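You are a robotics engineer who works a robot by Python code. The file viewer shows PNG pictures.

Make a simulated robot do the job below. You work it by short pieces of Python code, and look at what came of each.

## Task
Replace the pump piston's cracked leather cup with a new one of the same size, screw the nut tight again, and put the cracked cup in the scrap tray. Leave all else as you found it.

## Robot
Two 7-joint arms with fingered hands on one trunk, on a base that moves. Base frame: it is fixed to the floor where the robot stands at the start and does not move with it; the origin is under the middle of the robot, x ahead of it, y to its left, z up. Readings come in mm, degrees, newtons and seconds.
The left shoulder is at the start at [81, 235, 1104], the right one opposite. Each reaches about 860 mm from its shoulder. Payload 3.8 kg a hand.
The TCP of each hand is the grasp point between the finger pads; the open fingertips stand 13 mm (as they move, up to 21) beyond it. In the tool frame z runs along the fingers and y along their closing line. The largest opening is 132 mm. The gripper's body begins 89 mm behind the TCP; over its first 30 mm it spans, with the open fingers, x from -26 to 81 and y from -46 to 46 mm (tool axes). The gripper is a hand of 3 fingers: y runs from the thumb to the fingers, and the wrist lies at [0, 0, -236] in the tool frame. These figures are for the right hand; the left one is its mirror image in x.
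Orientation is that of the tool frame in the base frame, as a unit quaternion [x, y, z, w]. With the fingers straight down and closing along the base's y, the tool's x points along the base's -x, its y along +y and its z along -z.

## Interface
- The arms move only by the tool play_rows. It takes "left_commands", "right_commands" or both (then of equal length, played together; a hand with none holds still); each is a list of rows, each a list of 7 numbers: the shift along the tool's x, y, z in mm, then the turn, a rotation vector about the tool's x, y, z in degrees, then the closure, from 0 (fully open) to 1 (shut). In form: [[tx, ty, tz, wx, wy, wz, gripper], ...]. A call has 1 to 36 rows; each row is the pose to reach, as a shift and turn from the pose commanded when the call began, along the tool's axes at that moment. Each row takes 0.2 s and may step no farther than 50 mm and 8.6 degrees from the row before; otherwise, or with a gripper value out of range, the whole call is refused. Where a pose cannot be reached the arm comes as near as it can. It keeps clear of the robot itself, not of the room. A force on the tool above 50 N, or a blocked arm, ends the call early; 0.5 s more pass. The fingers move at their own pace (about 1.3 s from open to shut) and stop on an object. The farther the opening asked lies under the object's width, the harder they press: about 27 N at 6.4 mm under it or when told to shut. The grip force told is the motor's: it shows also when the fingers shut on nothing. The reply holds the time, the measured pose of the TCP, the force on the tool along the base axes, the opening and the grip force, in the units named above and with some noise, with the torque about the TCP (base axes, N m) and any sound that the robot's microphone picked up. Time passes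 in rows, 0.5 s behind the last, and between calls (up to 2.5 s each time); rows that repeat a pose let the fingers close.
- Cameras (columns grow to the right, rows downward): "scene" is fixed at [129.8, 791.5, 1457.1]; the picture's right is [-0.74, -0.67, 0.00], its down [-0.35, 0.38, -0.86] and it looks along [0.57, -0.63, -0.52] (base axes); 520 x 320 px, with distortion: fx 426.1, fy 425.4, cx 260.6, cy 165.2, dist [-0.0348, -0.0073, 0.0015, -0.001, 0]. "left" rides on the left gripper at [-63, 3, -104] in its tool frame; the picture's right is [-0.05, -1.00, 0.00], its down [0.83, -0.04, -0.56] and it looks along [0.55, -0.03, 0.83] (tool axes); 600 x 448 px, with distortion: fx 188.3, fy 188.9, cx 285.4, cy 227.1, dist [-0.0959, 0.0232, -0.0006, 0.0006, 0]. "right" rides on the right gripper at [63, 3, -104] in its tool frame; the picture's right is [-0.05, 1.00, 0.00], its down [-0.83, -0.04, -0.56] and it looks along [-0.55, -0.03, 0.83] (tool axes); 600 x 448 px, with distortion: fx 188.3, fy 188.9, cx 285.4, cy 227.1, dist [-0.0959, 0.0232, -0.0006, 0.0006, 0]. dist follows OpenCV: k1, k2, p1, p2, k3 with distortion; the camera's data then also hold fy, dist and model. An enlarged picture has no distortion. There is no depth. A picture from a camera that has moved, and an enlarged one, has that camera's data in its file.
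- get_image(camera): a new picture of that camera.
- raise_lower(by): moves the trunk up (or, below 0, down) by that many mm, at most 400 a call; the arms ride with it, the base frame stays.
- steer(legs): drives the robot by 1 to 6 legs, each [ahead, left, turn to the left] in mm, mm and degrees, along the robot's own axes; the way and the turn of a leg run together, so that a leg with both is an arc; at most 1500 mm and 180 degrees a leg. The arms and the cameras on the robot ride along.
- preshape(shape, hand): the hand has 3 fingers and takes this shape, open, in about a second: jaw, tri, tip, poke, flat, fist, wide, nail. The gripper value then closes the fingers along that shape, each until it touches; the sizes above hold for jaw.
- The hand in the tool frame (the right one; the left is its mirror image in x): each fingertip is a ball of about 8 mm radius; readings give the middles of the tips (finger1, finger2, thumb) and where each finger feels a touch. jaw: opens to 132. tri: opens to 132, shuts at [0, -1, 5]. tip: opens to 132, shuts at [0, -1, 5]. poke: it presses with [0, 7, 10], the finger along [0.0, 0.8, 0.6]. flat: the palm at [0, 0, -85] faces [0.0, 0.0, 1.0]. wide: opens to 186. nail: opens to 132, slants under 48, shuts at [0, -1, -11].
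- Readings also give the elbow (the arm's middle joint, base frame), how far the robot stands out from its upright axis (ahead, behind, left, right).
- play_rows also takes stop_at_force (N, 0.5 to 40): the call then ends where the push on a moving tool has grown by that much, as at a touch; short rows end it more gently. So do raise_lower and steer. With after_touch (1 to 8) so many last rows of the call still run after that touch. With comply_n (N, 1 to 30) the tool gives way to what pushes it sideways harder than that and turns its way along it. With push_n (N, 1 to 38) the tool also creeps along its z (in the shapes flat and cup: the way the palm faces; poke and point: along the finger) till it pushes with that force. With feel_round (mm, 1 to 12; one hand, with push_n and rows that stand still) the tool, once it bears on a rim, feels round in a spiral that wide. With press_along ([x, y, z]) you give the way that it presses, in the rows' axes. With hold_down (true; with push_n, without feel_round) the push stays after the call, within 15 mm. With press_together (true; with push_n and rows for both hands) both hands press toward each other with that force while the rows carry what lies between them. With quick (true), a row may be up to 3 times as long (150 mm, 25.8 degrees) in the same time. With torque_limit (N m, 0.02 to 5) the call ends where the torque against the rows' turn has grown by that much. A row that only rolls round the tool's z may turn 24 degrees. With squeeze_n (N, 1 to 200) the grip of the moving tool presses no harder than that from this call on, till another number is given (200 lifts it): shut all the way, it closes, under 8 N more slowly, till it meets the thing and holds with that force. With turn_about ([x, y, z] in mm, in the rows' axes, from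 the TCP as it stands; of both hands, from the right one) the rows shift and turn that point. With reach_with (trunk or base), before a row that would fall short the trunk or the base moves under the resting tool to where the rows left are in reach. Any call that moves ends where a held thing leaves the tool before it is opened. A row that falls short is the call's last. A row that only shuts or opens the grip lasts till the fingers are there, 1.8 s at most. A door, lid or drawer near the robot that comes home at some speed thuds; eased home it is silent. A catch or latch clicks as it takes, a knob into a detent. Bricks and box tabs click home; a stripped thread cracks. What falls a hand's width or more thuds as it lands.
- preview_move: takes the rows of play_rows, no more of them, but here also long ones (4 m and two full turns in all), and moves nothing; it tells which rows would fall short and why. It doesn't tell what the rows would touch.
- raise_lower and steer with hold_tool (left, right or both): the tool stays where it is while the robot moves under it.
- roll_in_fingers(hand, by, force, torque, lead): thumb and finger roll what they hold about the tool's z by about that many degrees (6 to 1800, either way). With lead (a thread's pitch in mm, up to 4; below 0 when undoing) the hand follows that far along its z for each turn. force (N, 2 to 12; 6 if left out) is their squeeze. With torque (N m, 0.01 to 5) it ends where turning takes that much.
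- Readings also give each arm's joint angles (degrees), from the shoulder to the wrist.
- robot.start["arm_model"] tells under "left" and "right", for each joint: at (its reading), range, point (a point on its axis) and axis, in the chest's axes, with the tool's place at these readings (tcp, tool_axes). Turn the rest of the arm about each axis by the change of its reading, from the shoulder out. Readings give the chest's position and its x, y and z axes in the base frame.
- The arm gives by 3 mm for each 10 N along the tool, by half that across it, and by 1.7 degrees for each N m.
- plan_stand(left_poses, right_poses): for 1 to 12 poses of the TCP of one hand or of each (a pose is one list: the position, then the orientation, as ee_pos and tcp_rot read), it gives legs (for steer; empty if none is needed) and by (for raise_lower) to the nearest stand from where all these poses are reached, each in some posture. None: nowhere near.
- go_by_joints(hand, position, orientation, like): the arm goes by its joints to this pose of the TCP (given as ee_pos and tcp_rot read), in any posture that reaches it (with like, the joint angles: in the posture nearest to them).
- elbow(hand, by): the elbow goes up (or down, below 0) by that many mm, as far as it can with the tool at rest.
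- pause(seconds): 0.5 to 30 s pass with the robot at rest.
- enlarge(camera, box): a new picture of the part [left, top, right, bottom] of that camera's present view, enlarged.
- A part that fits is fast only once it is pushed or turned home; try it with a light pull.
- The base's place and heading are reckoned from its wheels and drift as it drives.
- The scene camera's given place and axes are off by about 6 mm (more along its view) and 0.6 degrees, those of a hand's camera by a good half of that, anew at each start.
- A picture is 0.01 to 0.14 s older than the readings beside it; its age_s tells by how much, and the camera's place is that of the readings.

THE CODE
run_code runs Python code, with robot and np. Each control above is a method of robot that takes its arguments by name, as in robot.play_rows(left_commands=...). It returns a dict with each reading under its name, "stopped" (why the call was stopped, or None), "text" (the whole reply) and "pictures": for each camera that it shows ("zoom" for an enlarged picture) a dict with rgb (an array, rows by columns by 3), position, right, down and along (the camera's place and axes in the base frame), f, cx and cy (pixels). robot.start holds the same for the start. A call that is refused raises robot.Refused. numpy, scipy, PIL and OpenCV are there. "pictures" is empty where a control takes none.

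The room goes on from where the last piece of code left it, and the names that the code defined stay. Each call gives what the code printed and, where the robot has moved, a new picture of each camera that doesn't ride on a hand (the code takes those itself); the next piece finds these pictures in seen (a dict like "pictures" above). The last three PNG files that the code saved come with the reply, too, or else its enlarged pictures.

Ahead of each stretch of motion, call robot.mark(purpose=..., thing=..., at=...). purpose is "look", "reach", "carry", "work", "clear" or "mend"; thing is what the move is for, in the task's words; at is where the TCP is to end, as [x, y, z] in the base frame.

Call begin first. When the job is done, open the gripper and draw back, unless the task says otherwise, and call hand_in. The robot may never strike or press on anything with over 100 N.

Request:
begin()

```text
The code runs in /workdir/runs/start0.
clock: 0.0
left_ee_pos: [397.5, 366.7, 1103.0]
left_tcp_rot: [0.001, 1.0, 0.0, 0.0]
left_ft_force: [-0.9, 0.2, -0.2]
left_torque: [0.01, -0.01, -0.01]
left_grip_width: 131.8
left_finger_force: 0.1
left_shape: jaw
left_fingertips: [[-12.1, 73.5, 5.0], [12.0, 75.1, 4.4], [0.3, -74.6, 4.4]]
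left_joint angles: [109.2, 99.5, -48.9, 107.3, -63.9, 115.2, -47.3]
left_elbow: [188.1, 528.9, 1202.1]
right_ee_pos: [469.7, -62.1, 1172.4]
right_tcp_rot: [0.001, 1.0, -0.001, 0.0]
right_ft_force: [-1.0, 0.3, 0.4]
right_torque: [-0.01, 0.01, 0.01]
right_grip_width: 131.9
right_finger_force: 0.1
right_shape: jaw
right_fingertips: [[11.9, 74.3, 4.8], [-12.3, 73.6, 5.3], [-0.2, -74.9, 4.0]]
right_joint angles: [138.0, 47.7, -64.8, 78.3, -65.3, 115.2, 160.0]
right_elbow: [351.2, -301.0, 1273.8]
trunk travel left (down, up): [-396.0, 86.0]
robot x, y, heading: [0.4, -1.1, 0.0]
stands out: [517.0, 280.0, 595.0, 373.0]
chest position: [34.8, -0.3, 1097.0]
chest axes: [[0.9111, 0.0, -0.4122], [0.0, 1.0, 0.0], [0.4122, 0.0, 0.9111]]
at 0 s; pictures: scene
```

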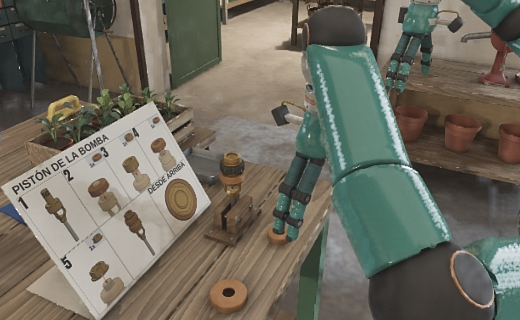

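```python
from PIL import Image
import cv2, json
def save(p,name,scale=1):
    im=Image.fromarray(p['rgb'])
    if scale!=1: im=im.resize((int(im.width*scale),int(im.height*scale)),Image.LANCZOS)
    im.save(name)
print(robot.start.keys())
print(robot.start['arm_model'])
z=robot.enlarge(camera='scene',box=[0,90,220,320]); save(z['pictures']['zoom'],'card.png')
print({k:(v if k!='rgb' else v.shape) for k,v in z['pictures']['zoom'].items()})
L0=robot.get_image(camera='left'); save(L0['pictures']['left'],'l.png',2)
R0=robot.get_image(camera='right'); save(R0['pictures']['right'],'r.png',2)
print({k:(v if k!='rgb' else v.shape) for k,v in L0['pictures']['left'].items()})
print(L0.keys())
```

```text
dict_keys(['stopped', 'text', 'clock', 'left_ee_pos', 'left_tcp_rot', 'left_ft_force', 'left_torque', 'left_grip_width', 'left_finger_force', 'left_shape', 'left_fingertips', 'left_joint angles', 'left_elbow', 'right_ee_pos', 'right_tcp_rot', 'right_ft_force', 'right_torque', 'right_grip_width', 'right_finger_force', 'right_shape', 'right_fingertips', 'right_joint angles', 'right_elbow', 'trunk travel left (down, up)', 'robot x, y, heading', 'stands out', 'chest position', 'chest axes', 'pictures', 'arm_model'])
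{'left': {'at': [109.17, 99.55, -48.93, 107.34, -63.92, 115.16, -47.26], 'range': [[-66.0, 170.0], [-23.0, 147.0], [-147.0, 147.0], [2.0, 144.0], [-164.0, 164.0], [-115.0, 115.0], [-172.0, 172.0]], 'point': [[20.0, 173.9, 0.0], [39.3, 234.9, 25.9], [51.4, 325.2, 58.2], [94.3, 525.6, 157.4], [143.1, 490.4, 236.8], [230.2, 366.1, 370.7], [252.9, 366.1, 320.6]], 'axis': [[0.0, -0.9553, -0.2955], [-0.3283, -0.2791, 0.9024], [-0.1256, -0.934, -0.3346], [0.8625, 0.0638, -0.5019], [-0.4304, 0.614, -0.6616], [0.6181, 0.7346, 0.2797], [-0.4123, 0.0001, 0.911]], 'slides': [False, False, False, False, False, False, False], 'tcp': [327.7, 366.1, 155.4], 'tool_axes': [[-0.911, -0.0004, -0.4123], [-0.0003, 1.0, -0.0002], [0.4123, -0.0001, -0.911]]}, 'right': {'at': [138.02, 47.74, -64.76, 78.34, -65.28, 115.16, 159.96], 'range': [[-66.0, 170.0], [-23.0, 147.0], [-147.0, 147.0], [2.0, 144.0], [-164.0, 164.0], [-115.0, 115.0], [-172.0, 172.0]], 'point': [[20.0, -173.9, 0.0], [33.6, -232.4, 34.0], [89.4, -261.1, 107.7], [219.1, -300.5, 290.5], [246.0, -233.7, 359.4], [267.7, -61.6, 463.7], [290.4, -61.6, 413.6]], 'axis': [[0.0, -0.9553, 0.2955], [0.7434, -0.1977, -0.639], [0.576, -0.2965, 0.7618], [-0.8174, -0.2196, 0.5326], [0.1072, 0.8503, 0.5152], [-0.856, 0.3426, -0.3872], [0.4122, 0.0001, -0.9111]], 'slides': [False, False, False, False, False, False, False], 'tcp': [365.1, -61.6, 248.3], 'tool_axes': [[-0.9111, -0.0001, -0.4122], [-0.0001, 1.0, 0.0], [0.4122, 0.0001, -0.9111]]}}
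{'position': array([ 129.8,  791.5, 1457.1]), 'right': array([-0.7408, -0.6717,  0.    ]), 'down': array([-0.3478,  0.3835, -0.8556]), 'along': array([ 0.5747, -0.6338, -0.5177]), 'f': 583.7, 'cx': 378.5, 'cy': 105.1, 'age_s': 0.062, 'rgb': (321, 520, 3)}
{'position': array([ 461.6,  369.9, 1205.8]), 'right': array([ 0.0521, -0.9986, -0.0016]), 'down': array([-0.8304, -0.0443,  0.5553]), 'along': array([-0.5547, -0.0276, -0.8316]), 'f': 188.3, 'cx': 285.4, 'cy': 227.1, 'fy': 188.9, 'dist': array([-0.0959,  0.0232, -0.0006,  0.0006,  0.    ]), 'model': 'radial', 'age_s': 0.043, 'rgb': (448, 600, 3)}
dict_keys(['stopped', 'text', 'taken', 'pictures'])
at 0 s; pictures: card.png, l.png, r.png
```

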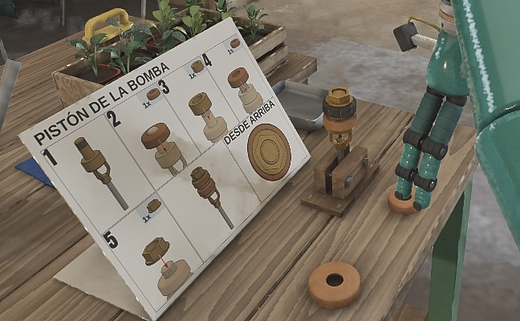

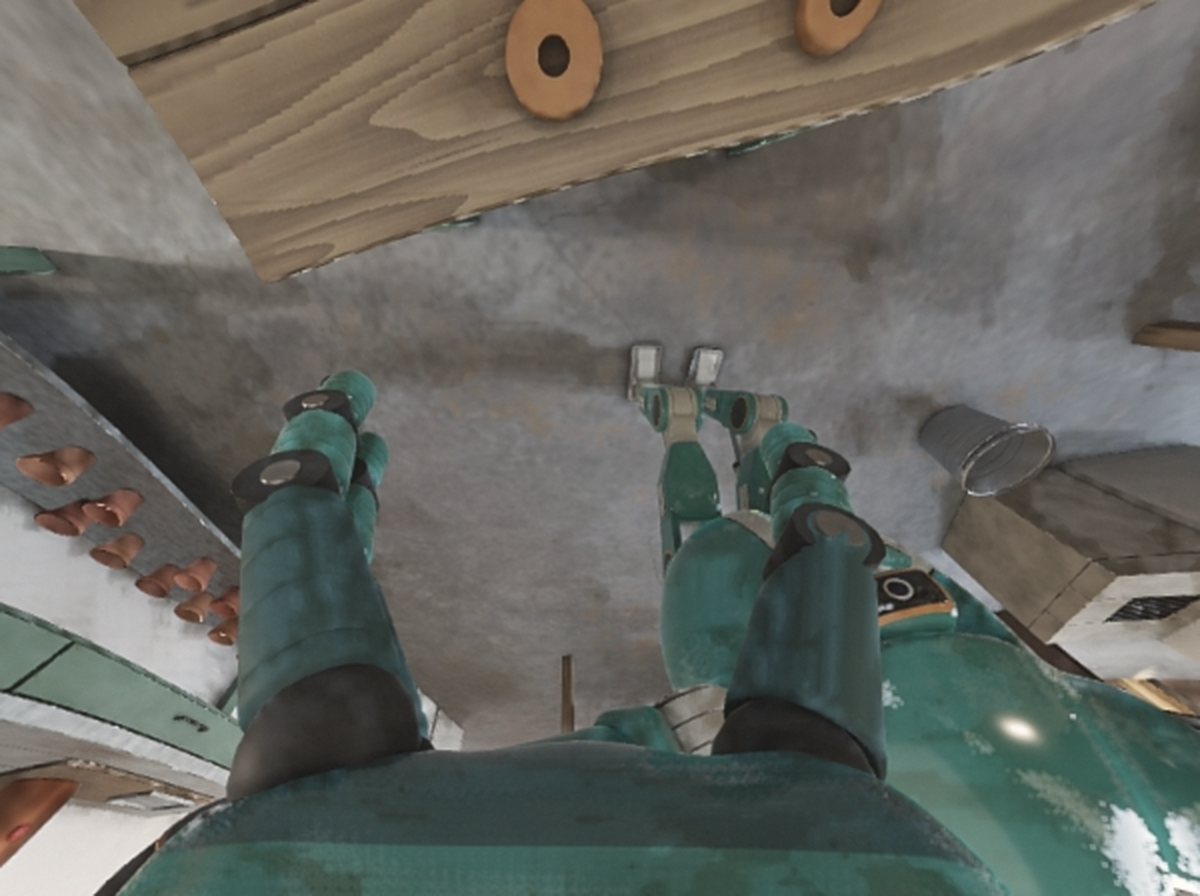

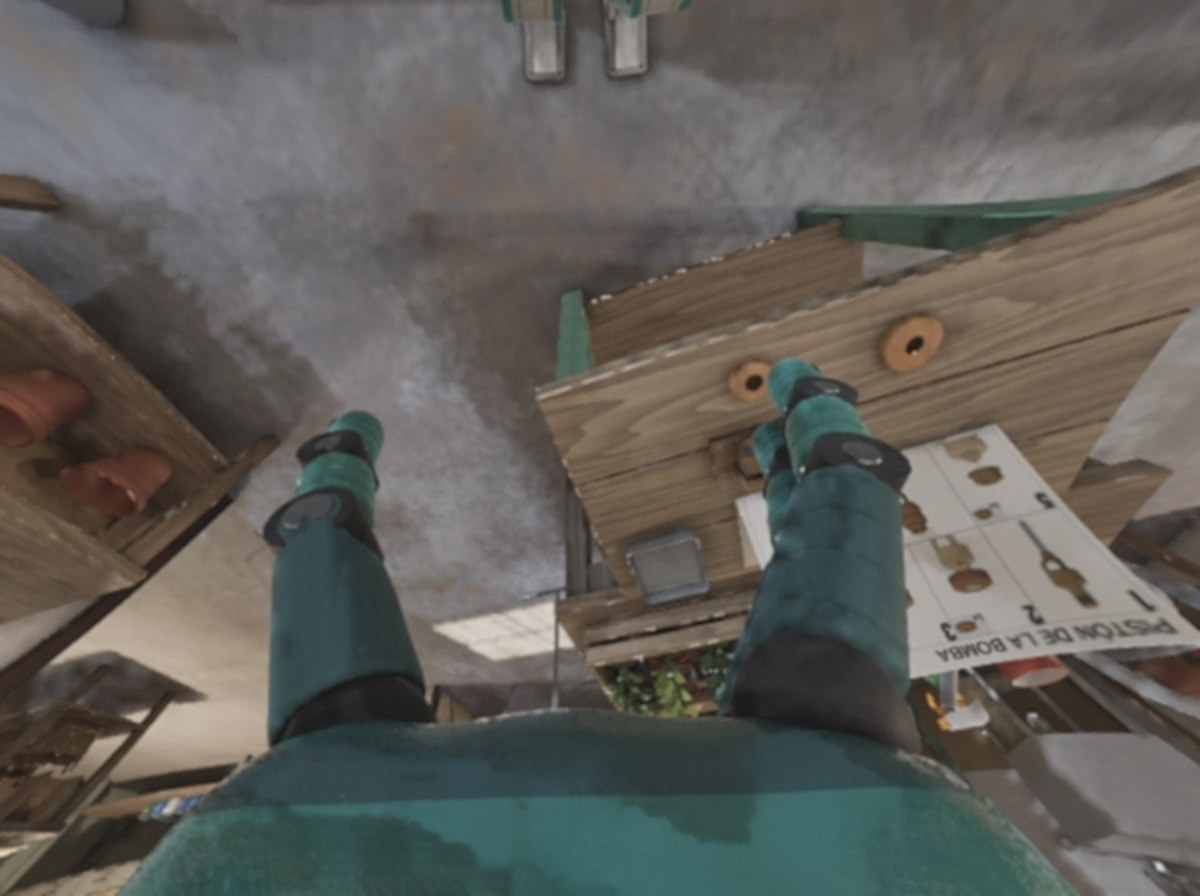

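```python
def zoom(cam,box,name,scale=2):
    z=robot.enlarge(camera=cam,box=box)['pictures']['zoom']; save(z,name,scale); return z
zc1=zoom('scene',[60,95,190,215],'c1.png')
zc2=zoom('scene',[40,170,200,320],'c2.png')
zp=zoom('scene',[180,145,300,255],'c3.png')
```

```text
at 0 s; pictures: c1.png, c2.png, c3.png
```

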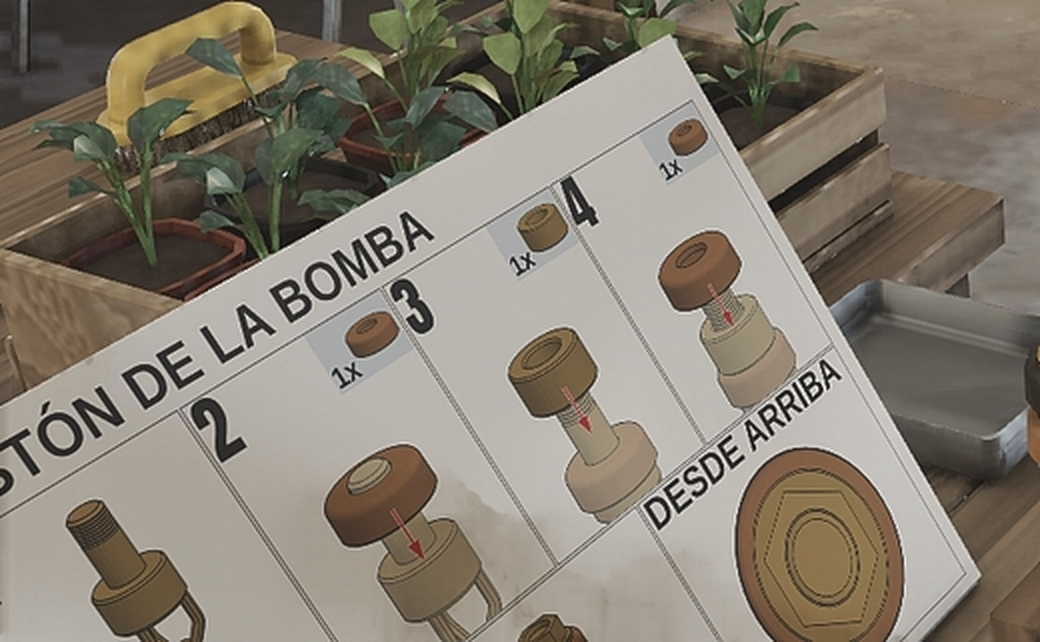

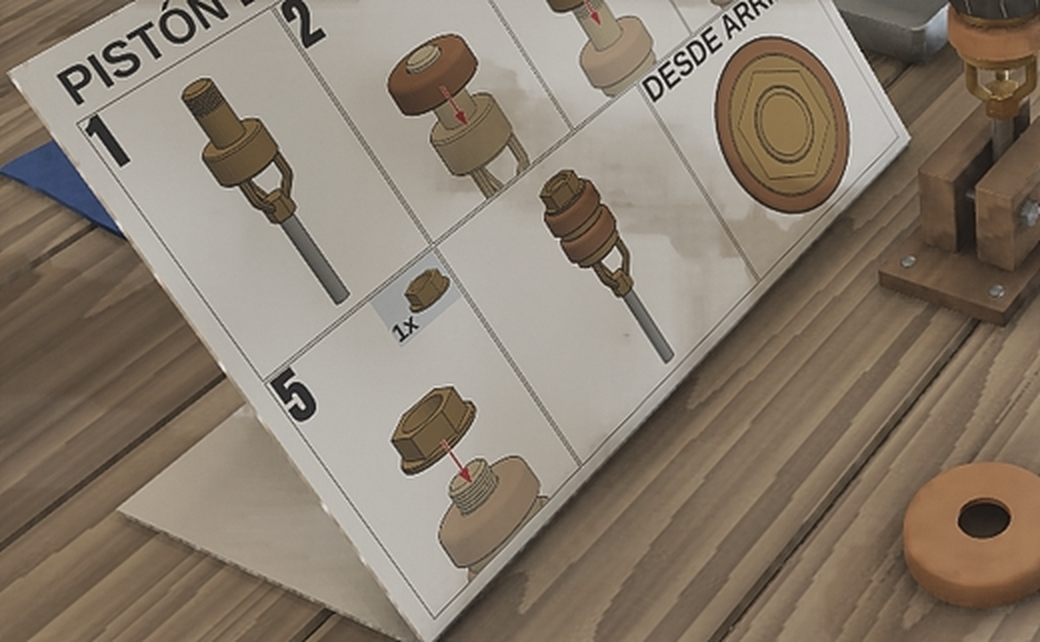

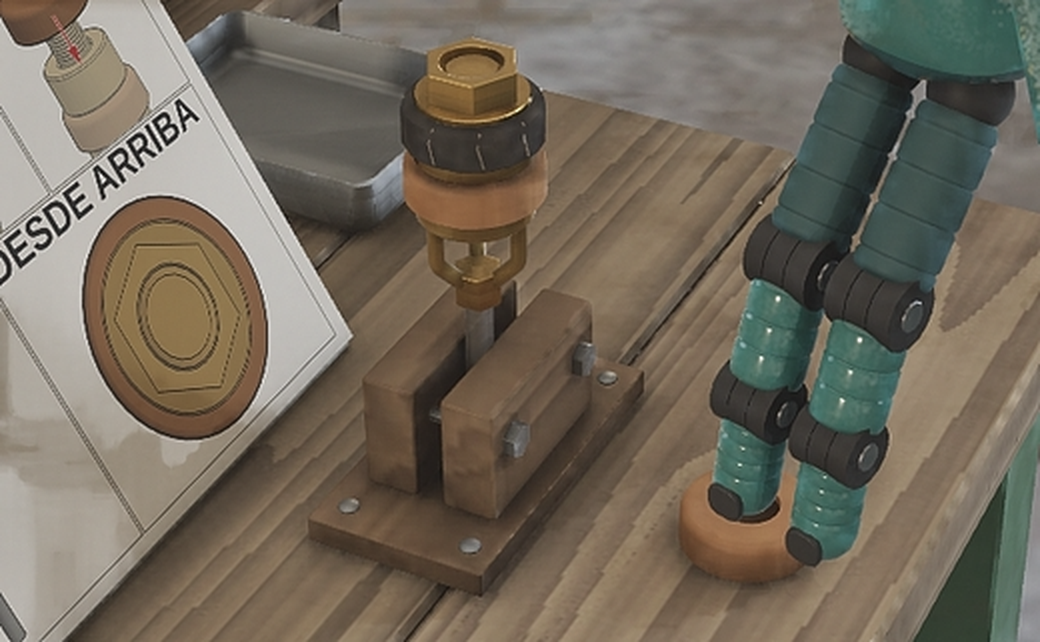

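```python
zp=zoom('scene',[195,146,275,196],'c1.png')
zq=zoom('scene',[190,270,270,320],'c2.png')
zr=zoom('right',[340,140,490,250],'c3.png')
for z in (zp,zq,zr): print({k:(v if k!='rgb' else v.shape) for k,v in z.items()})
```

```text
{'position': array([ 129.8,  791.5, 1457.1]), 'right': array([-0.7408, -0.6717,  0.    ]), 'down': array([-0.3478,  0.3835, -0.8556]), 'along': array([ 0.5747, -0.6338, -0.5177]), 'f': 2727.0, 'cx': 423.7, 'cy': 123.2, 'age_s': 0.062, 'rgb': (321, 520, 3)}
{'position': array([ 129.8,  791.5, 1457.1]), 'right': array([-0.7408, -0.6717,  0.    ]), 'down': array([-0.3478,  0.3835, -0.8556]), 'along': array([ 0.5747, -0.6338, -0.5177]), 'f': 2708.6, 'cx': 454.8, 'cy': -668.1, 'age_s': 0.062, 'rgb': (321, 520, 3)}
{'position': array([ 408.1,  -59.5, 1274.3]), 'right': array([5.150e-02, 9.987e-01, 9.000e-04]), 'down': array([ 0.8309, -0.0434,  0.5548]), 'along': array([ 0.554 , -0.0278, -0.832 ]), 'f': 663.0, 'cx': -194.1, 'cy': 347.2, 'age_s': 0.035, 'rgb': (447, 600, 3)}
at 0 s; pictures: c1.png, c2.png, c3.png
```

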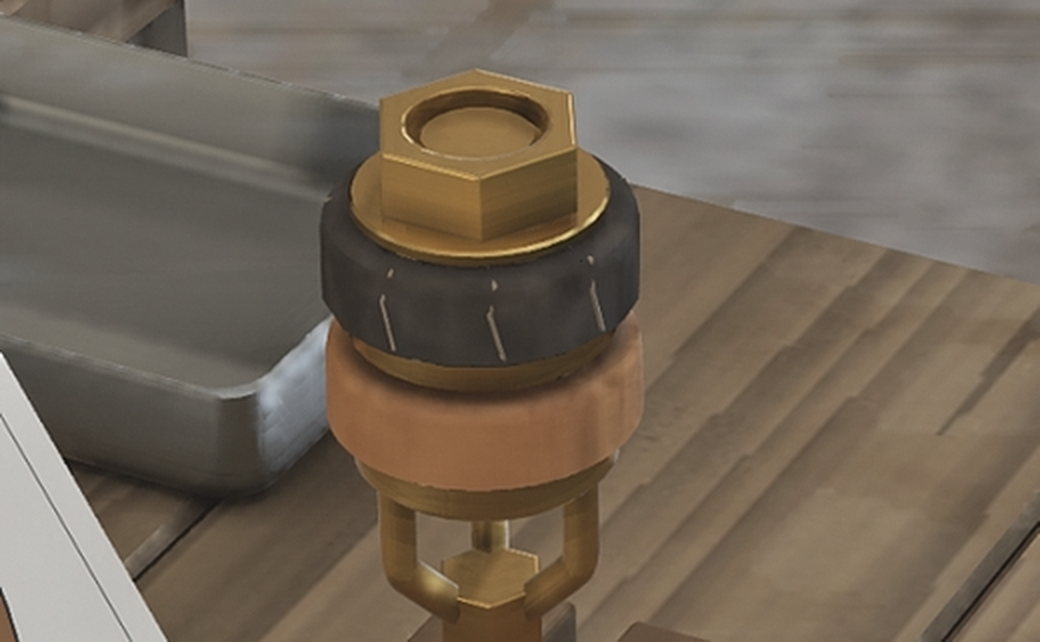

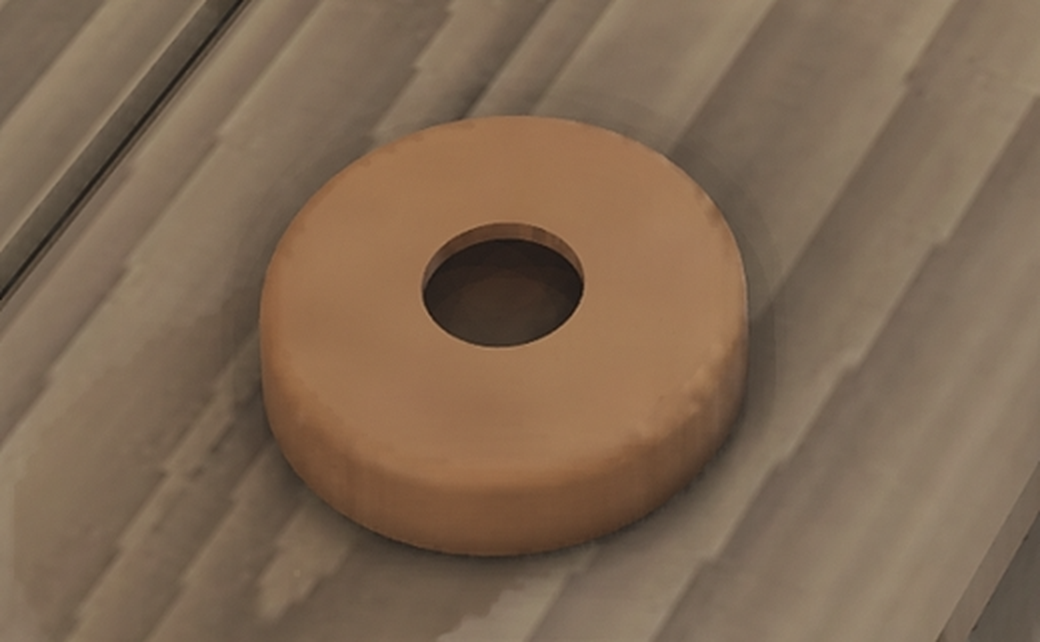

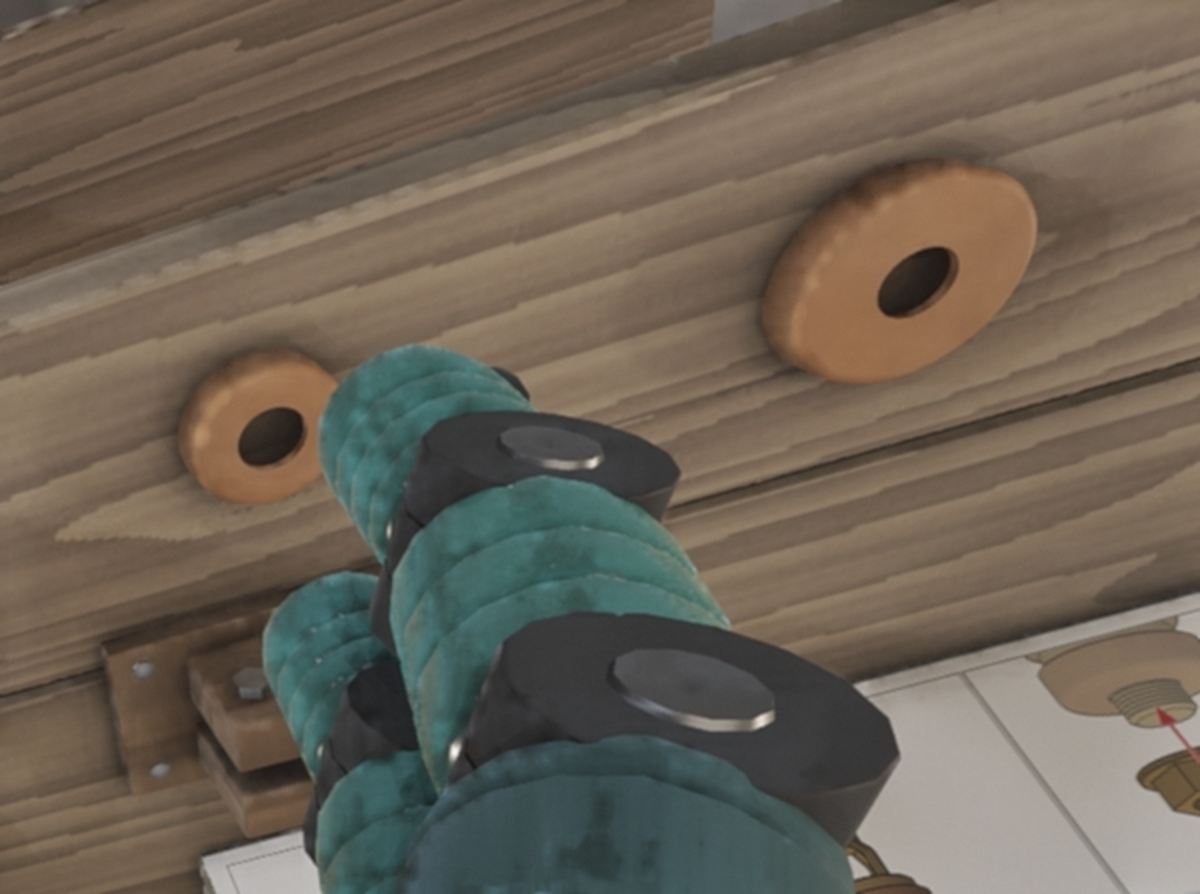

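```python
zl=zoom('left',[230,0,330,75],'c1.png')
zl2=zoom('left',[370,0,470,75],'c2.png')
zr2=zoom('right',[290,200,410,310],'c3.png')
for z in (zl,zl2,zr2): print({k:(v if k!='rgb' else v.shape) for k,v in z.items()})
```

```text
{'position': array([ 461.6,  369.9, 1205.8]), 'right': array([ 0.0521, -0.9986, -0.0016]), 'down': array([-0.8304, -0.0443,  0.5553]), 'along': array([-0.5547, -0.0276, -0.8316]), 'f': 937.3, 'cx': 331.0, 'cy': 1246.2, 'age_s': 0.043, 'rgb': (447, 600, 3)}
{'position': array([ 461.6,  369.9, 1205.8]), 'right': array([ 0.0521, -0.9986, -0.0016]), 'down': array([-0.8304, -0.0443,  0.5553]), 'along': array([-0.5547, -0.0276, -0.8316]), 'f': 961.4, 'cx': -452.8, 'cy': 1278.2, 'age_s': 0.043, 'rgb': (447, 600, 3)}
{'position': array([ 408.1,  -59.5, 1274.3]), 'right': array([5.150e-02, 9.987e-01, 9.000e-04]), 'down': array([ 0.8309, -0.0434,  0.5548]), 'along': array([ 0.554 , -0.0278, -0.832 ]), 'f': 727.3, 'cx': 36.4, 'cy': 108.4, 'age_s': 0.035, 'rgb': (447, 600, 3)}
at 0 s; pictures: c1.png, c2.png, c3.png
```

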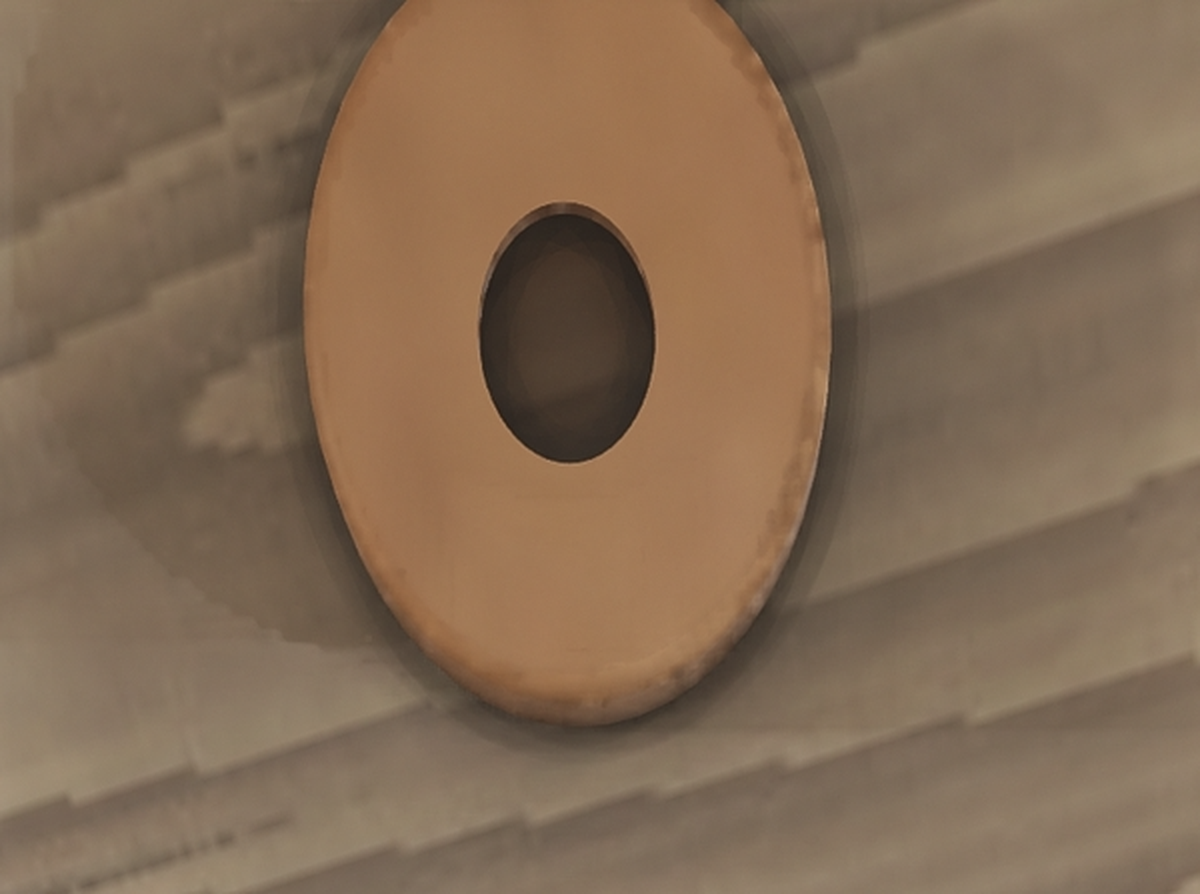

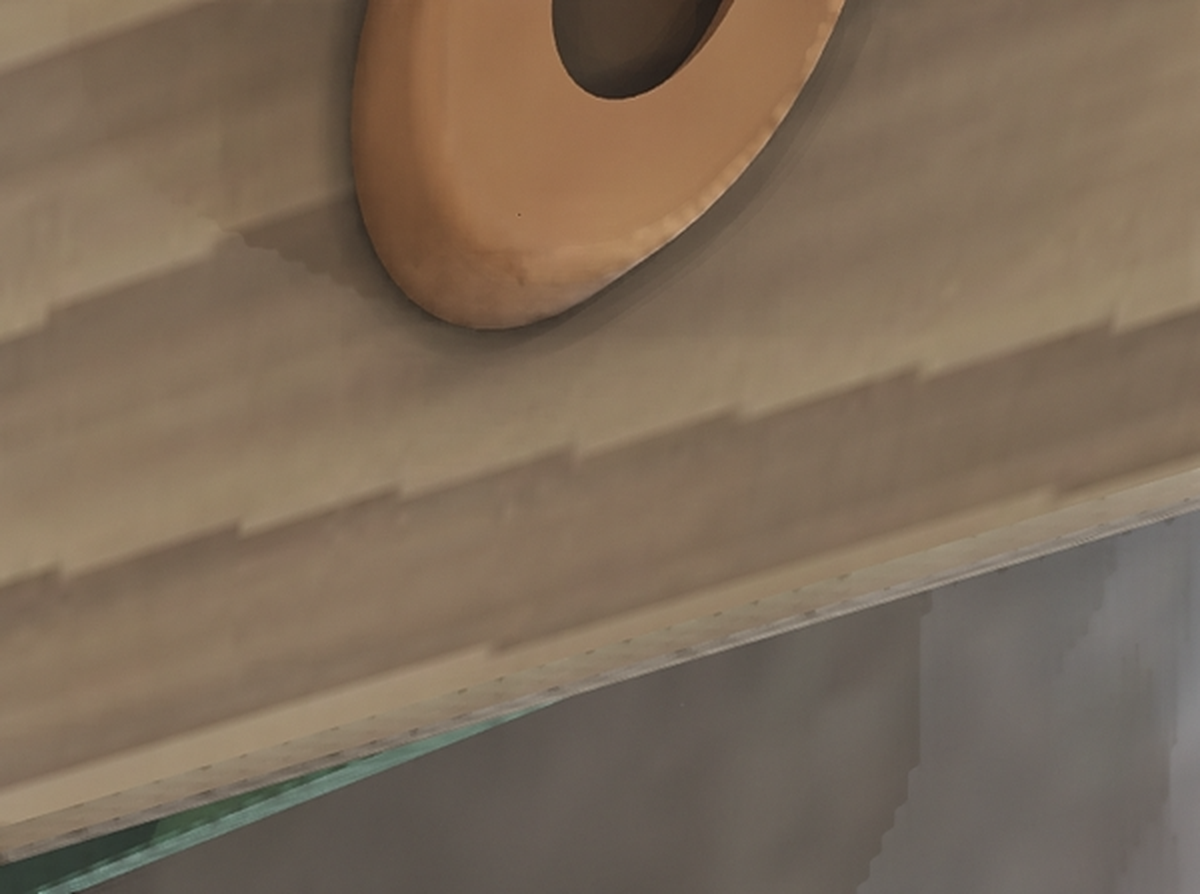

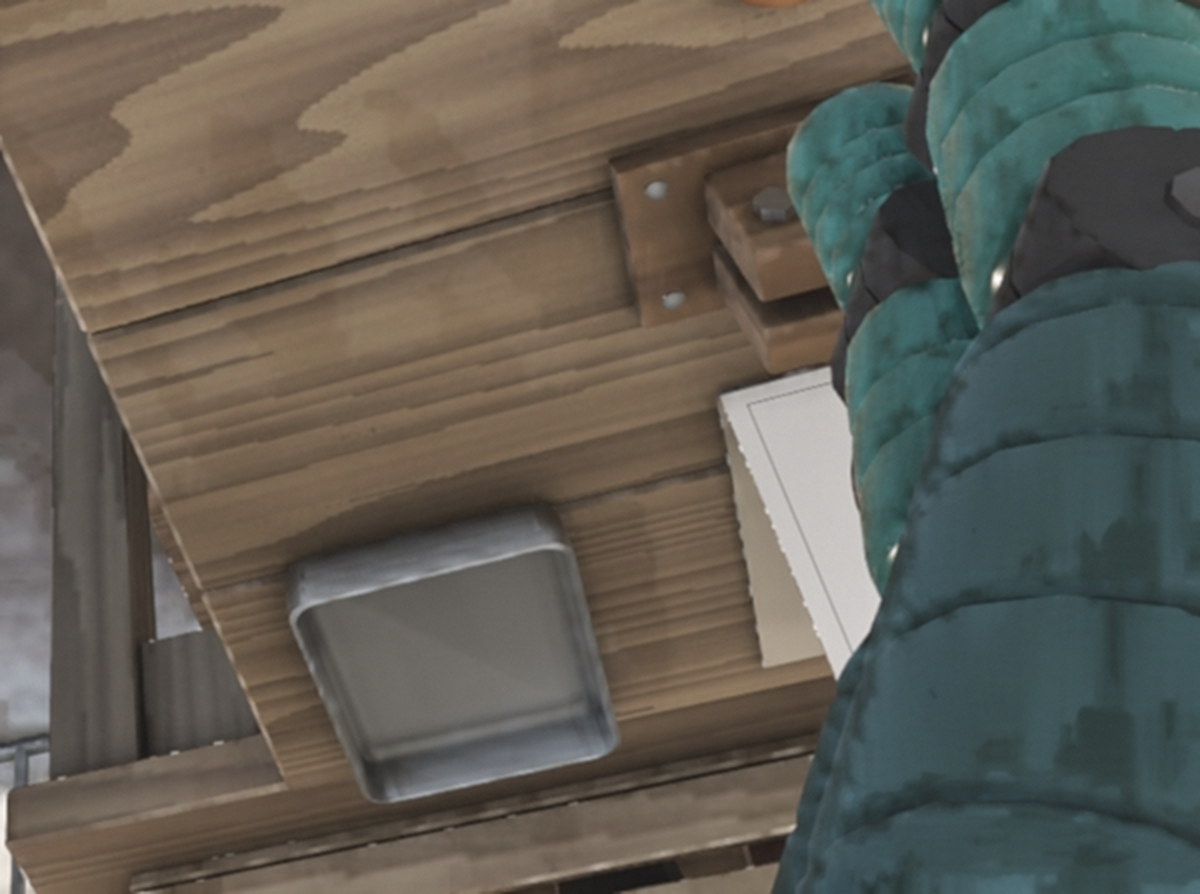

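```python
from scipy.spatial.transform import Rotation as Rot
from scipy.optimize import least_squares
def axes(p):
    M=np.array([p['right'],p['down'],p['along']],float)
    U,S,Vt=np.linalg.svd(M); return U@Vt
def ray(p,u,v,s=2):
    u=(u+0.5)/s-0.5; v=(v+0.5)/s-0.5
    fy=p.get('fy',p['f'])
    if p.get('dist') is not None:
        K=np.array([[p['f'],0,p['cx']],[0,fy,p['cy']],[0,0,1]])
        x,y=cv2.undistortPointsIter(np.array([[[u,v]]],float),K,np.array(p['dist'],float),None,None,(3,100,1e-9))[0,0]
    else: x,y=(u-p['cx'])/p['f'],(v-p['cy'])/fy
    d=axes(p).T@np.array([x,y,1.]); return np.array(p['position'],float),d/np.linalg.norm(d)
def proj(p,X,s=2):
    X=np.atleast_2d(np.array(X,float)); c=(X-p['position'])@axes(p).T
    x=c[:,0]/c[:,2]; y=c[:,1]/c[:,2]
    if p.get('dist') is not None:
        k1,k2,p1,p2,k3=p['dist']; r2=x*x+y*y; g=1+k1*r2+k2*r2**2+k3*r2**3
        x,y=x*g+2*p1*x*y+p2*(r2+2*x*x), y*g+p1*(r2+2*y*y)+2*p2*x*y
    u=x*p['f']+p['cx']; v=y*p.get('fy',p['f'])+p['cy']
    return np.stack([(u+.5)*s-.5,(v+.5)*s-.5],1)
def tri(rs):
    A=np.zeros((3,3));b=np.zeros(3)
    for o,d in rs:
        P=np.eye(3)-np.outer(d,d);A+=P;b+=P@o
    X=np.linalg.solve(A,b)
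    return X,[round(float(np.linalg.norm(np.cross(X-o,d))),1) for o,d in rs]
def onz(r,z):
    o,d=r; return o+d*(z-o[2])/d[2]
np.set_printoptions(precision=1,suppress=True)
big=tri([ray(zq,503,285),ray(zr,918,283),ray(zl,567,332)]);print('big',big)
print(tri([ray(zr,918,283),ray(zl,567,332)]))
zv=robot.enlarge(camera='scene',box=[180,145,300,255])['pictures']['zoom']
print('small',tri([ray(zr,272,436),ray(L0['pictures']['left'],845,0)]), onz(ray(zr,272,436),big[0][2]), onz(ray(zv,752,505),big[0][2]))
print('screw',tri([ray(zv,607,378),ray(zr2,656,189)]))
print('bolt',tri([ray(zv,582,358),ray(zr2,770,206)]))
zt=big[0][2]
for a,b in [((262,330),(748,310))]: print('big diam',np.linalg.norm(onz(ray(zq,*a),zt-6)-onz(ray(zq,*b),zt-6)))
print('big diam L',np.linalg.norm(onz(ray(zl,304,300),zt-4)-onz(ray(zl,831,300),zt-4)))
print('hole',np.linalg.norm(onz(ray(zl,479,332),zt)-onz(ray(zl,656,332),zt)))
print('small diam',np.linalg.norm(onz(ray(zr,270,349),zt-6)-onz(ray(zr,255,504),zt-3)))
```

```text
big (array([571.8, 393.5, 804. ]), [3.3, 1.6, 3.4])
(array([569.2, 390. , 808.9]), [0.3, 0.3])
small (array([612. , 175.9, 810.5]), [2.0, 2.0]) [617.  179.5 804. ] [618.3 185.3 804. ]
screw (array([727.3, 153.5, 794.1]), [0.7, 0.7])
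bolt (array([715.1, 182. , 827. ]), [0.6, 0.6])
big diam 75.7395785373687
big diam L 77.02918451597601
hole 25.781299763357122
small diam 61.954910510706995
at 0 s; pictures: 014_zoom.png
```

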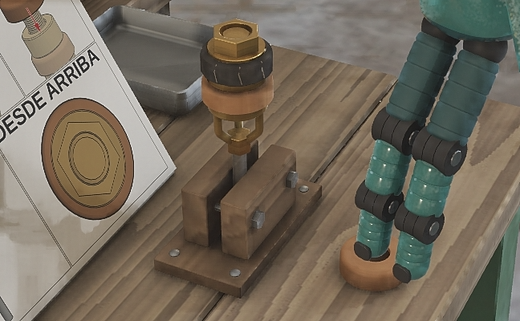

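```python
s1=onz(ray(zv,349,505),795);s2=onz(ray(zv,469,545),795);s3=onz(ray(zv,607,378),795)
print(s1,s2,s3,(s1+s3)/2, onz(ray(zr2,672,299),795))
C=(s1+s3)/2
def onvert(r,xy):
    o,d=r; t=np.dot(np.array(xy[:2])-o[:2],d[:2])/np.dot(d[:2],d[:2]); return o+t*d
for nm,uv in dict(nuttop=(476,122),stud=(480,135),flange=(481,190),cupL=(321,255),cupR=(640,240),cup2L=(327,385),cup2R=(644,370),flL=(351,195),flR=(610,185),hexL=(381,130),hexR=(575,120),holeL=(405,124),holeR=(548,122)).items():
    print(nm,onvert(ray(zp,*uv),C))
f=lambda a,b:np.linalg.norm(onvert(ray(zp,*a),C)-onvert(ray(zp,*b),C))
print('cup',f((321,250),(640,245)),'flange',f((351,192),(610,188)),'hex',f((381,125),(575,122)),'hole',f((405,124),(548,122)),'stud',f((421,134),(539,133)))
# tray
for uv in [(293,612),(570,543),(618,750),(372,803)]: print('tray',onz(ray(zr2,*uv),815))
print('tray corner',tri([ray(zr2,568,548),ray(zv,362,185)]),tri([ray(zr2,612,748),ray(zv,228,14)]))
print('card corner',tri([ray(zr2,720,397),ray(zv,352,337)]))
R0p=R0['pictures']['right']; S0=robot.start['pictures']['scene']
print('card top left',tri([ray(R0p,1200,640),ray(S0,1,187,1)]))
print('card bot left',tri([ray(R0p,997,424),ray(zc2,430,642)]))
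for uv in [(536,390),(1200,168),(640,600)]: print('bench',onz(ray(R0p,*uv),787))
for uv in [(265,282),(1150,2)]: print('benchL',onz(ray(L0['pictures']['left'],*uv),787))
print('card top right',onz(ray(zc1,673,36),1000),onz(ray(zc1,673,36),1050))
print(onz(ray(zv,752,505),808))
```

```text
[747.5 288.1 795. ] [693.4 272.3 795. ] [727.5 154.  795. ] [737.5 221.  795. ] [780.5 168.5 795. ]
nuttop [736.3 219.8 979.9]
stud [735.9 219.4 977.3]
flange [736.1 219.5 966.1]
cupL [755.1 241.1 954.5]
cupR [716.2 199.9 955. ]
cup2L [755.3 241.3 927.1]
cup2R [716.1 199.8 927.6]
flL [751.4 236.6 966.4]
flR [719.9 203.4 966.4]
hexL [747.6 232.2 979.3]
hexR [724.1 207.5 979.8]
holeL [744.7 229.  980.2]
holeR [727.5 210.8 979.5]
cup 56.6258394491192 flange 45.703456558001754 hex 33.994903861933 hole 25.060178151709483 stud 20.70536057891423
tray [938.8  15.5 815. ]
tray [900.  137.5 815. ]
tray [1049.4  181.9  815. ]
tray [1086.9   61.1  815. ]
tray corner (array([904.1, 137.6, 812.8]), [1.0, 1.0]) (array([974.4, 149.9, 877. ]), [7.6, 7.6])
card corner (array([841.2, 202.4, 787.7]), [0.2, 0.2])
card top left (array([ 854.7,  648.5, 1052.9]), [2.2, 2.2])
card bot left (array([707.1, 605. , 795.8]), [2.4, 2.4])
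bench [ 621.6 -119.6  787. ]
bench [403.9 609.3 787. ]
bench [1112.9   51.9  787. ]
benchL [389.1 700.7 787. ]
benchL [610.5 -55.1 787. ]
card top right [1088.2  177.  1000. ] [ 983.4  244.2 1050. ]
[615.3 189.  808. ]
at 0 s; pictures: none, as the robot has not moved
```

```python
from PIL import ImageDraw
def circ(c,r,n=90):
    t=np.linspace(0,2*np.pi,n); return np.array(c,float)+np.stack([r*np.cos(t),r*np.sin(t),0*t],1)
def overlay(p,curves,name,s=2):
    im=Image.fromarray(p['rgb']); im=im.resize((im.width*s,im.height*s),Image.LANCZOS); d=ImageDraw.Draw(im)
    cols=['red','cyan','yellow','lime','magenta','blue','white']
    for i,c in enumerate(curves):
        uv=proj(p,c,s)
        for q in uv: d.ellipse([q[0]-.7,q[1]-.7,q[0]+.7,q[1]+.7],fill=cols[i%7])
    im.save(name)
za=robot.enlarge(camera='right',box=[350,170,410,215])['pictures']['zoom']
zb=robot.enlarge(camera='scene',box=[245,215,315,258])['pictures']['zoom']
c=onz(ray(zr,272,436),806)
overlay(za,[circ(c,12.5),circ(c-[0,0,4],28.5),circ(c-[0,0,17],28.5)],'c1.png')
c2=onz(ray(zv,748,505),806)
overlay(zb,[circ(c2,12.5),circ(c2-[0,0,4],28.5),circ(c2-[0,0,17],28.5)],'c2.png')
print(c,c2)
```

```text
[616.1 178.4 806. ] [618.  188.3 806. ]
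at 0 s; pictures: c1.png, c2.png
```

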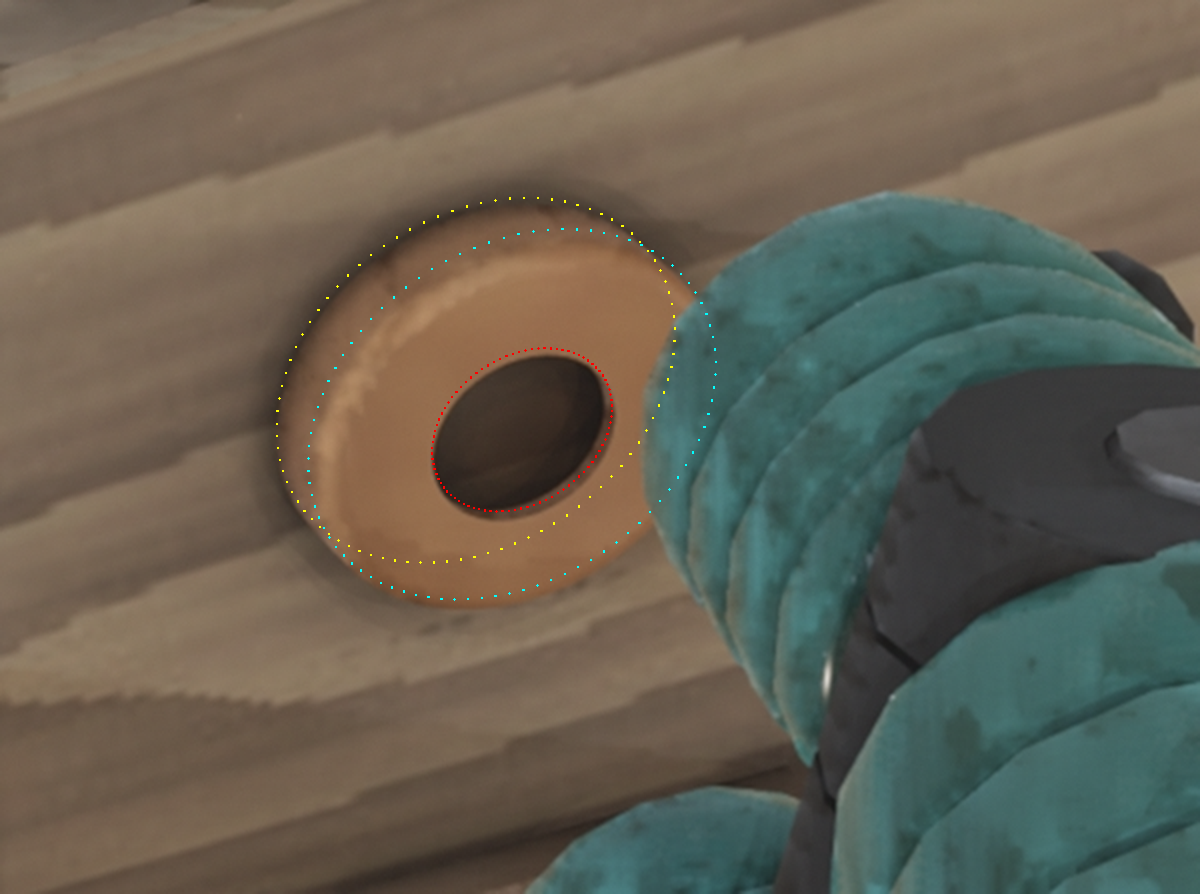

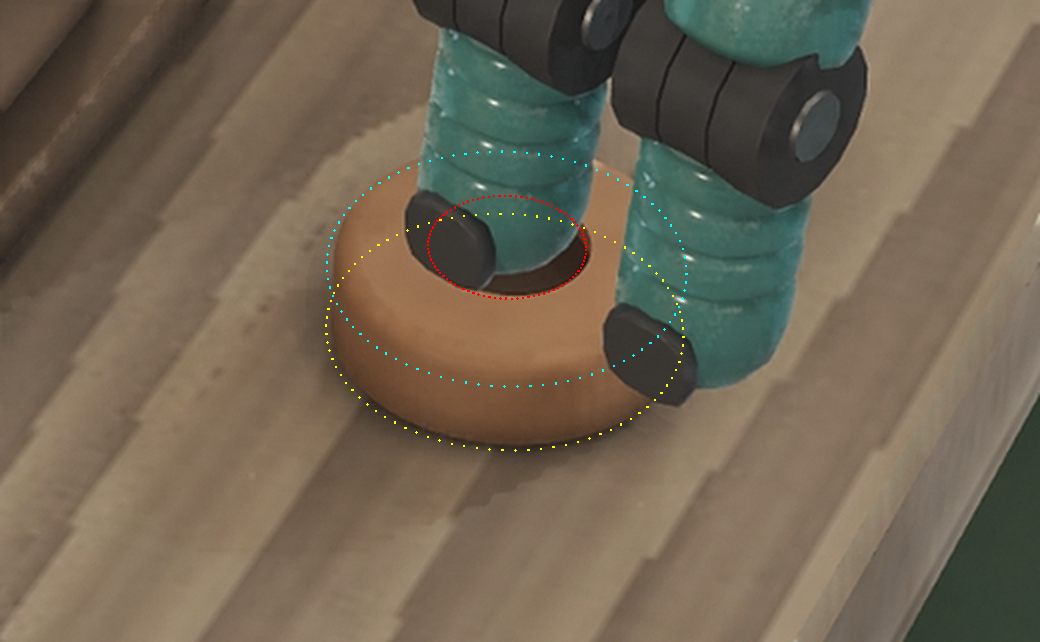

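```python
def Rdown(yaw):  # fingers down; yaw 0 = tool y along base +y
    return Rot.from_euler('z',yaw,degrees=True)*Rot.from_quat([0,1,0,0])
def pose(p,R): return [float(v) for v in p]+[float(v) for v in R.as_quat()]
PX=np.array([736,220.]); 
LP=[pose([736,220,980],Rdown(16)),pose([736,220,1040],Rdown(16)),pose([660,400,1040],Rdown(16))]
RP=[pose([736,220,960],Rdown(16)),pose([736,220,1020],Rdown(16)),pose([617,181,803],Rdown(16)),pose([980,95,815],Rdown(16))]
print(robot.plan_stand(left_poses=LP,right_poses=RP))
print(robot.plan_stand(left_poses=LP))
print(robot.plan_stand(right_poses=RP))
AM=robot.start['arm_model']
def fk(h,q,chest_p,chest_ax):
    m=AM[h]; R=np.eye(3); t=np.zeros(3); pts=[]
    for i in range(7):
        a=np.array(m['axis'][i]); a=a/np.linalg.norm(a); p=np.array(m['point'][i])
        pts.append(R@p+t)
        Ri=Rot.from_rotvec(a*np.radians(q[i]-m['at'][i])).as_matrix()
        t=R@(p-Ri@p)+t; R=R@Ri
    C=np.array(chest_ax).T
    tcp=C@(R@np.array(m['tcp'])+t)+chest_p
    return tcp, C@R@np.array(m['tool_axes']).T, np.array([C@p+chest_p for p in pts])
s=robot.start
for h in ('left','right'):
    a,b,c=fk(h,s[h+'_joint angles'],np.array(s['chest position']),s['chest axes']); print(a,b,c,sep='\n')
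```

```text
{'stopped': None, 'text': 'legs: [[375.0, 225.0, 0.0]]\nby: 0.0', 'legs': [[375.0, 225.0, 0.0]], 'by': 0.0, 'pictures': {}}
{'stopped': None, 'text': 'legs: [[225.0, 0.0, 0.0]]\nby: 0.0', 'legs': [[225.0, 0.0, 0.0]], 'by': 0.0, 'pictures': {}}
{'stopped': None, 'text': 'legs: [[375.0, 150.0, 0.0], [0.0, 0.0, 15.0]]\nby: 0.0', 'legs': [[375.0, 150.0, 0.0], [0.0, 0.0, 15.0]], 'by': 0.0, 'pictures': {}}
[ 397.5  365.6 1103.8]
[[-1.  0.  0.]
 [ 0.  1. -0.]
 [-0. -0. -1.]]
[[  53.   173.6 1088.8]
 [  81.3  234.6 1104.4]
 [ 105.7  324.9 1128.8]
 [ 185.8  525.2 1201.5]
 [ 263.   490.  1253.9]
 [ 397.4  365.7 1340.1]
 [ 397.4  365.7 1285.1]]
[ 469.9  -62.  1172.4]
[[-1.  0. -0.]
 [ 0.  1. -0.]
 [ 0. -0. -1.]]
[[  53.  -174.2 1088.8]
 [  79.4 -232.7 1114.1]
 [ 160.7 -261.3 1158.2]
 [ 354.3 -300.6 1271.2]
 [ 407.3 -233.8 1322.8]
 [ 470.2  -61.7 1408.8]
 [ 470.2  -61.7 1353.8]]
at 0 s; pictures: scene
```

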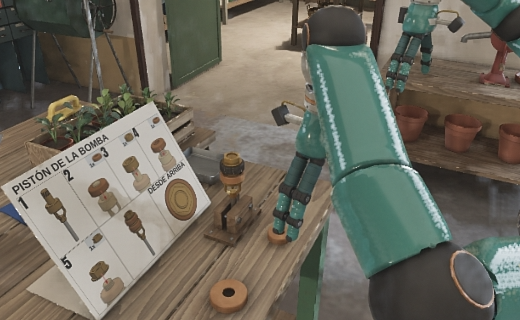

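```python
def show(r,keys=None):
    print(r['text'])
last=None
robot.mark(purpose='reach',thing='nut on the pump piston',at=[590,545,1103])
tgt=np.array([736,220])-445*np.array([.962,.272])-20*np.array([-.272,.962]); print(tgt)
th=np.radians(16); c,s_=np.cos(th/2),np.sin(th/2)
a=np.array([[c,s_],[-s_,c]])@tgt/(np.sin(th/2)/(th/2))
last=robot.steer(legs=[[float(a[0]),float(a[1]),16.0]]); show(last)
R1=robot.get_image(camera='right')['pictures']['right']; save(R1,'r.png',2)
L1=robot.get_image(camera='left')['pictures']['left']; save(L1,'l.png',2)
```

```text
[313.4  79.7]
clock: 2.5
left_ee_pos: [591.4, 543.7, 1102.4]
left_tcp_rot: [-0.144, 0.99, 0.0, 0.0]
left_ft_force: [-0.1, 0.2, 0.7]
left_torque: [0.0, 0.01, -0.04]
left_grip_width: 131.8
left_finger_force: 0.0
left_shape: jaw
left_fingertips: [[-12.1, 73.5, 5.0], [12.0, 75.1, 4.4], [0.3, -74.6, 4.4]]
left_joint angles: [109.2, 99.6, -48.9, 107.3, -63.9, 115.2, -47.3]
left_elbow: [342.8, 633.2, 1201.8]
right_ee_pos: [783.2, 153.4, 1171.8]
right_tcp_rot: [-0.144, 0.99, 0.0, 0.0]
right_ft_force: [0.0, -0.6, -0.3]
right_torque: [-0.02, 0.05, -0.02]
right_grip_width: 131.9
right_finger_force: 0.0
right_shape: jaw
right_fingertips: [[11.9, 74.3, 4.8], [-12.3, 73.6, 5.3], [-0.2, -74.9, 4.0]]
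right_joint angles: [138.0, 47.7, -64.8, 78.4, -65.3, 115.2, 160.0]
right_elbow: [738.0, -106.8, 1270.1]
trunk travel left (down, up): [-396.0, 86.0]
robot x, y, heading: [314.1, 80.5, 16.5]
stands out: [517.0, 280.0, 595.0, 373.0]
chest position: [348.5, 89.7, 1097.4]
chest axes: [[0.8731, 0.2594, -0.4127], [-0.2848, 0.9586, 0.0], [0.3956, 0.1175, 0.9109]]
at 3 s; pictures: scene, r.png, l.png
```

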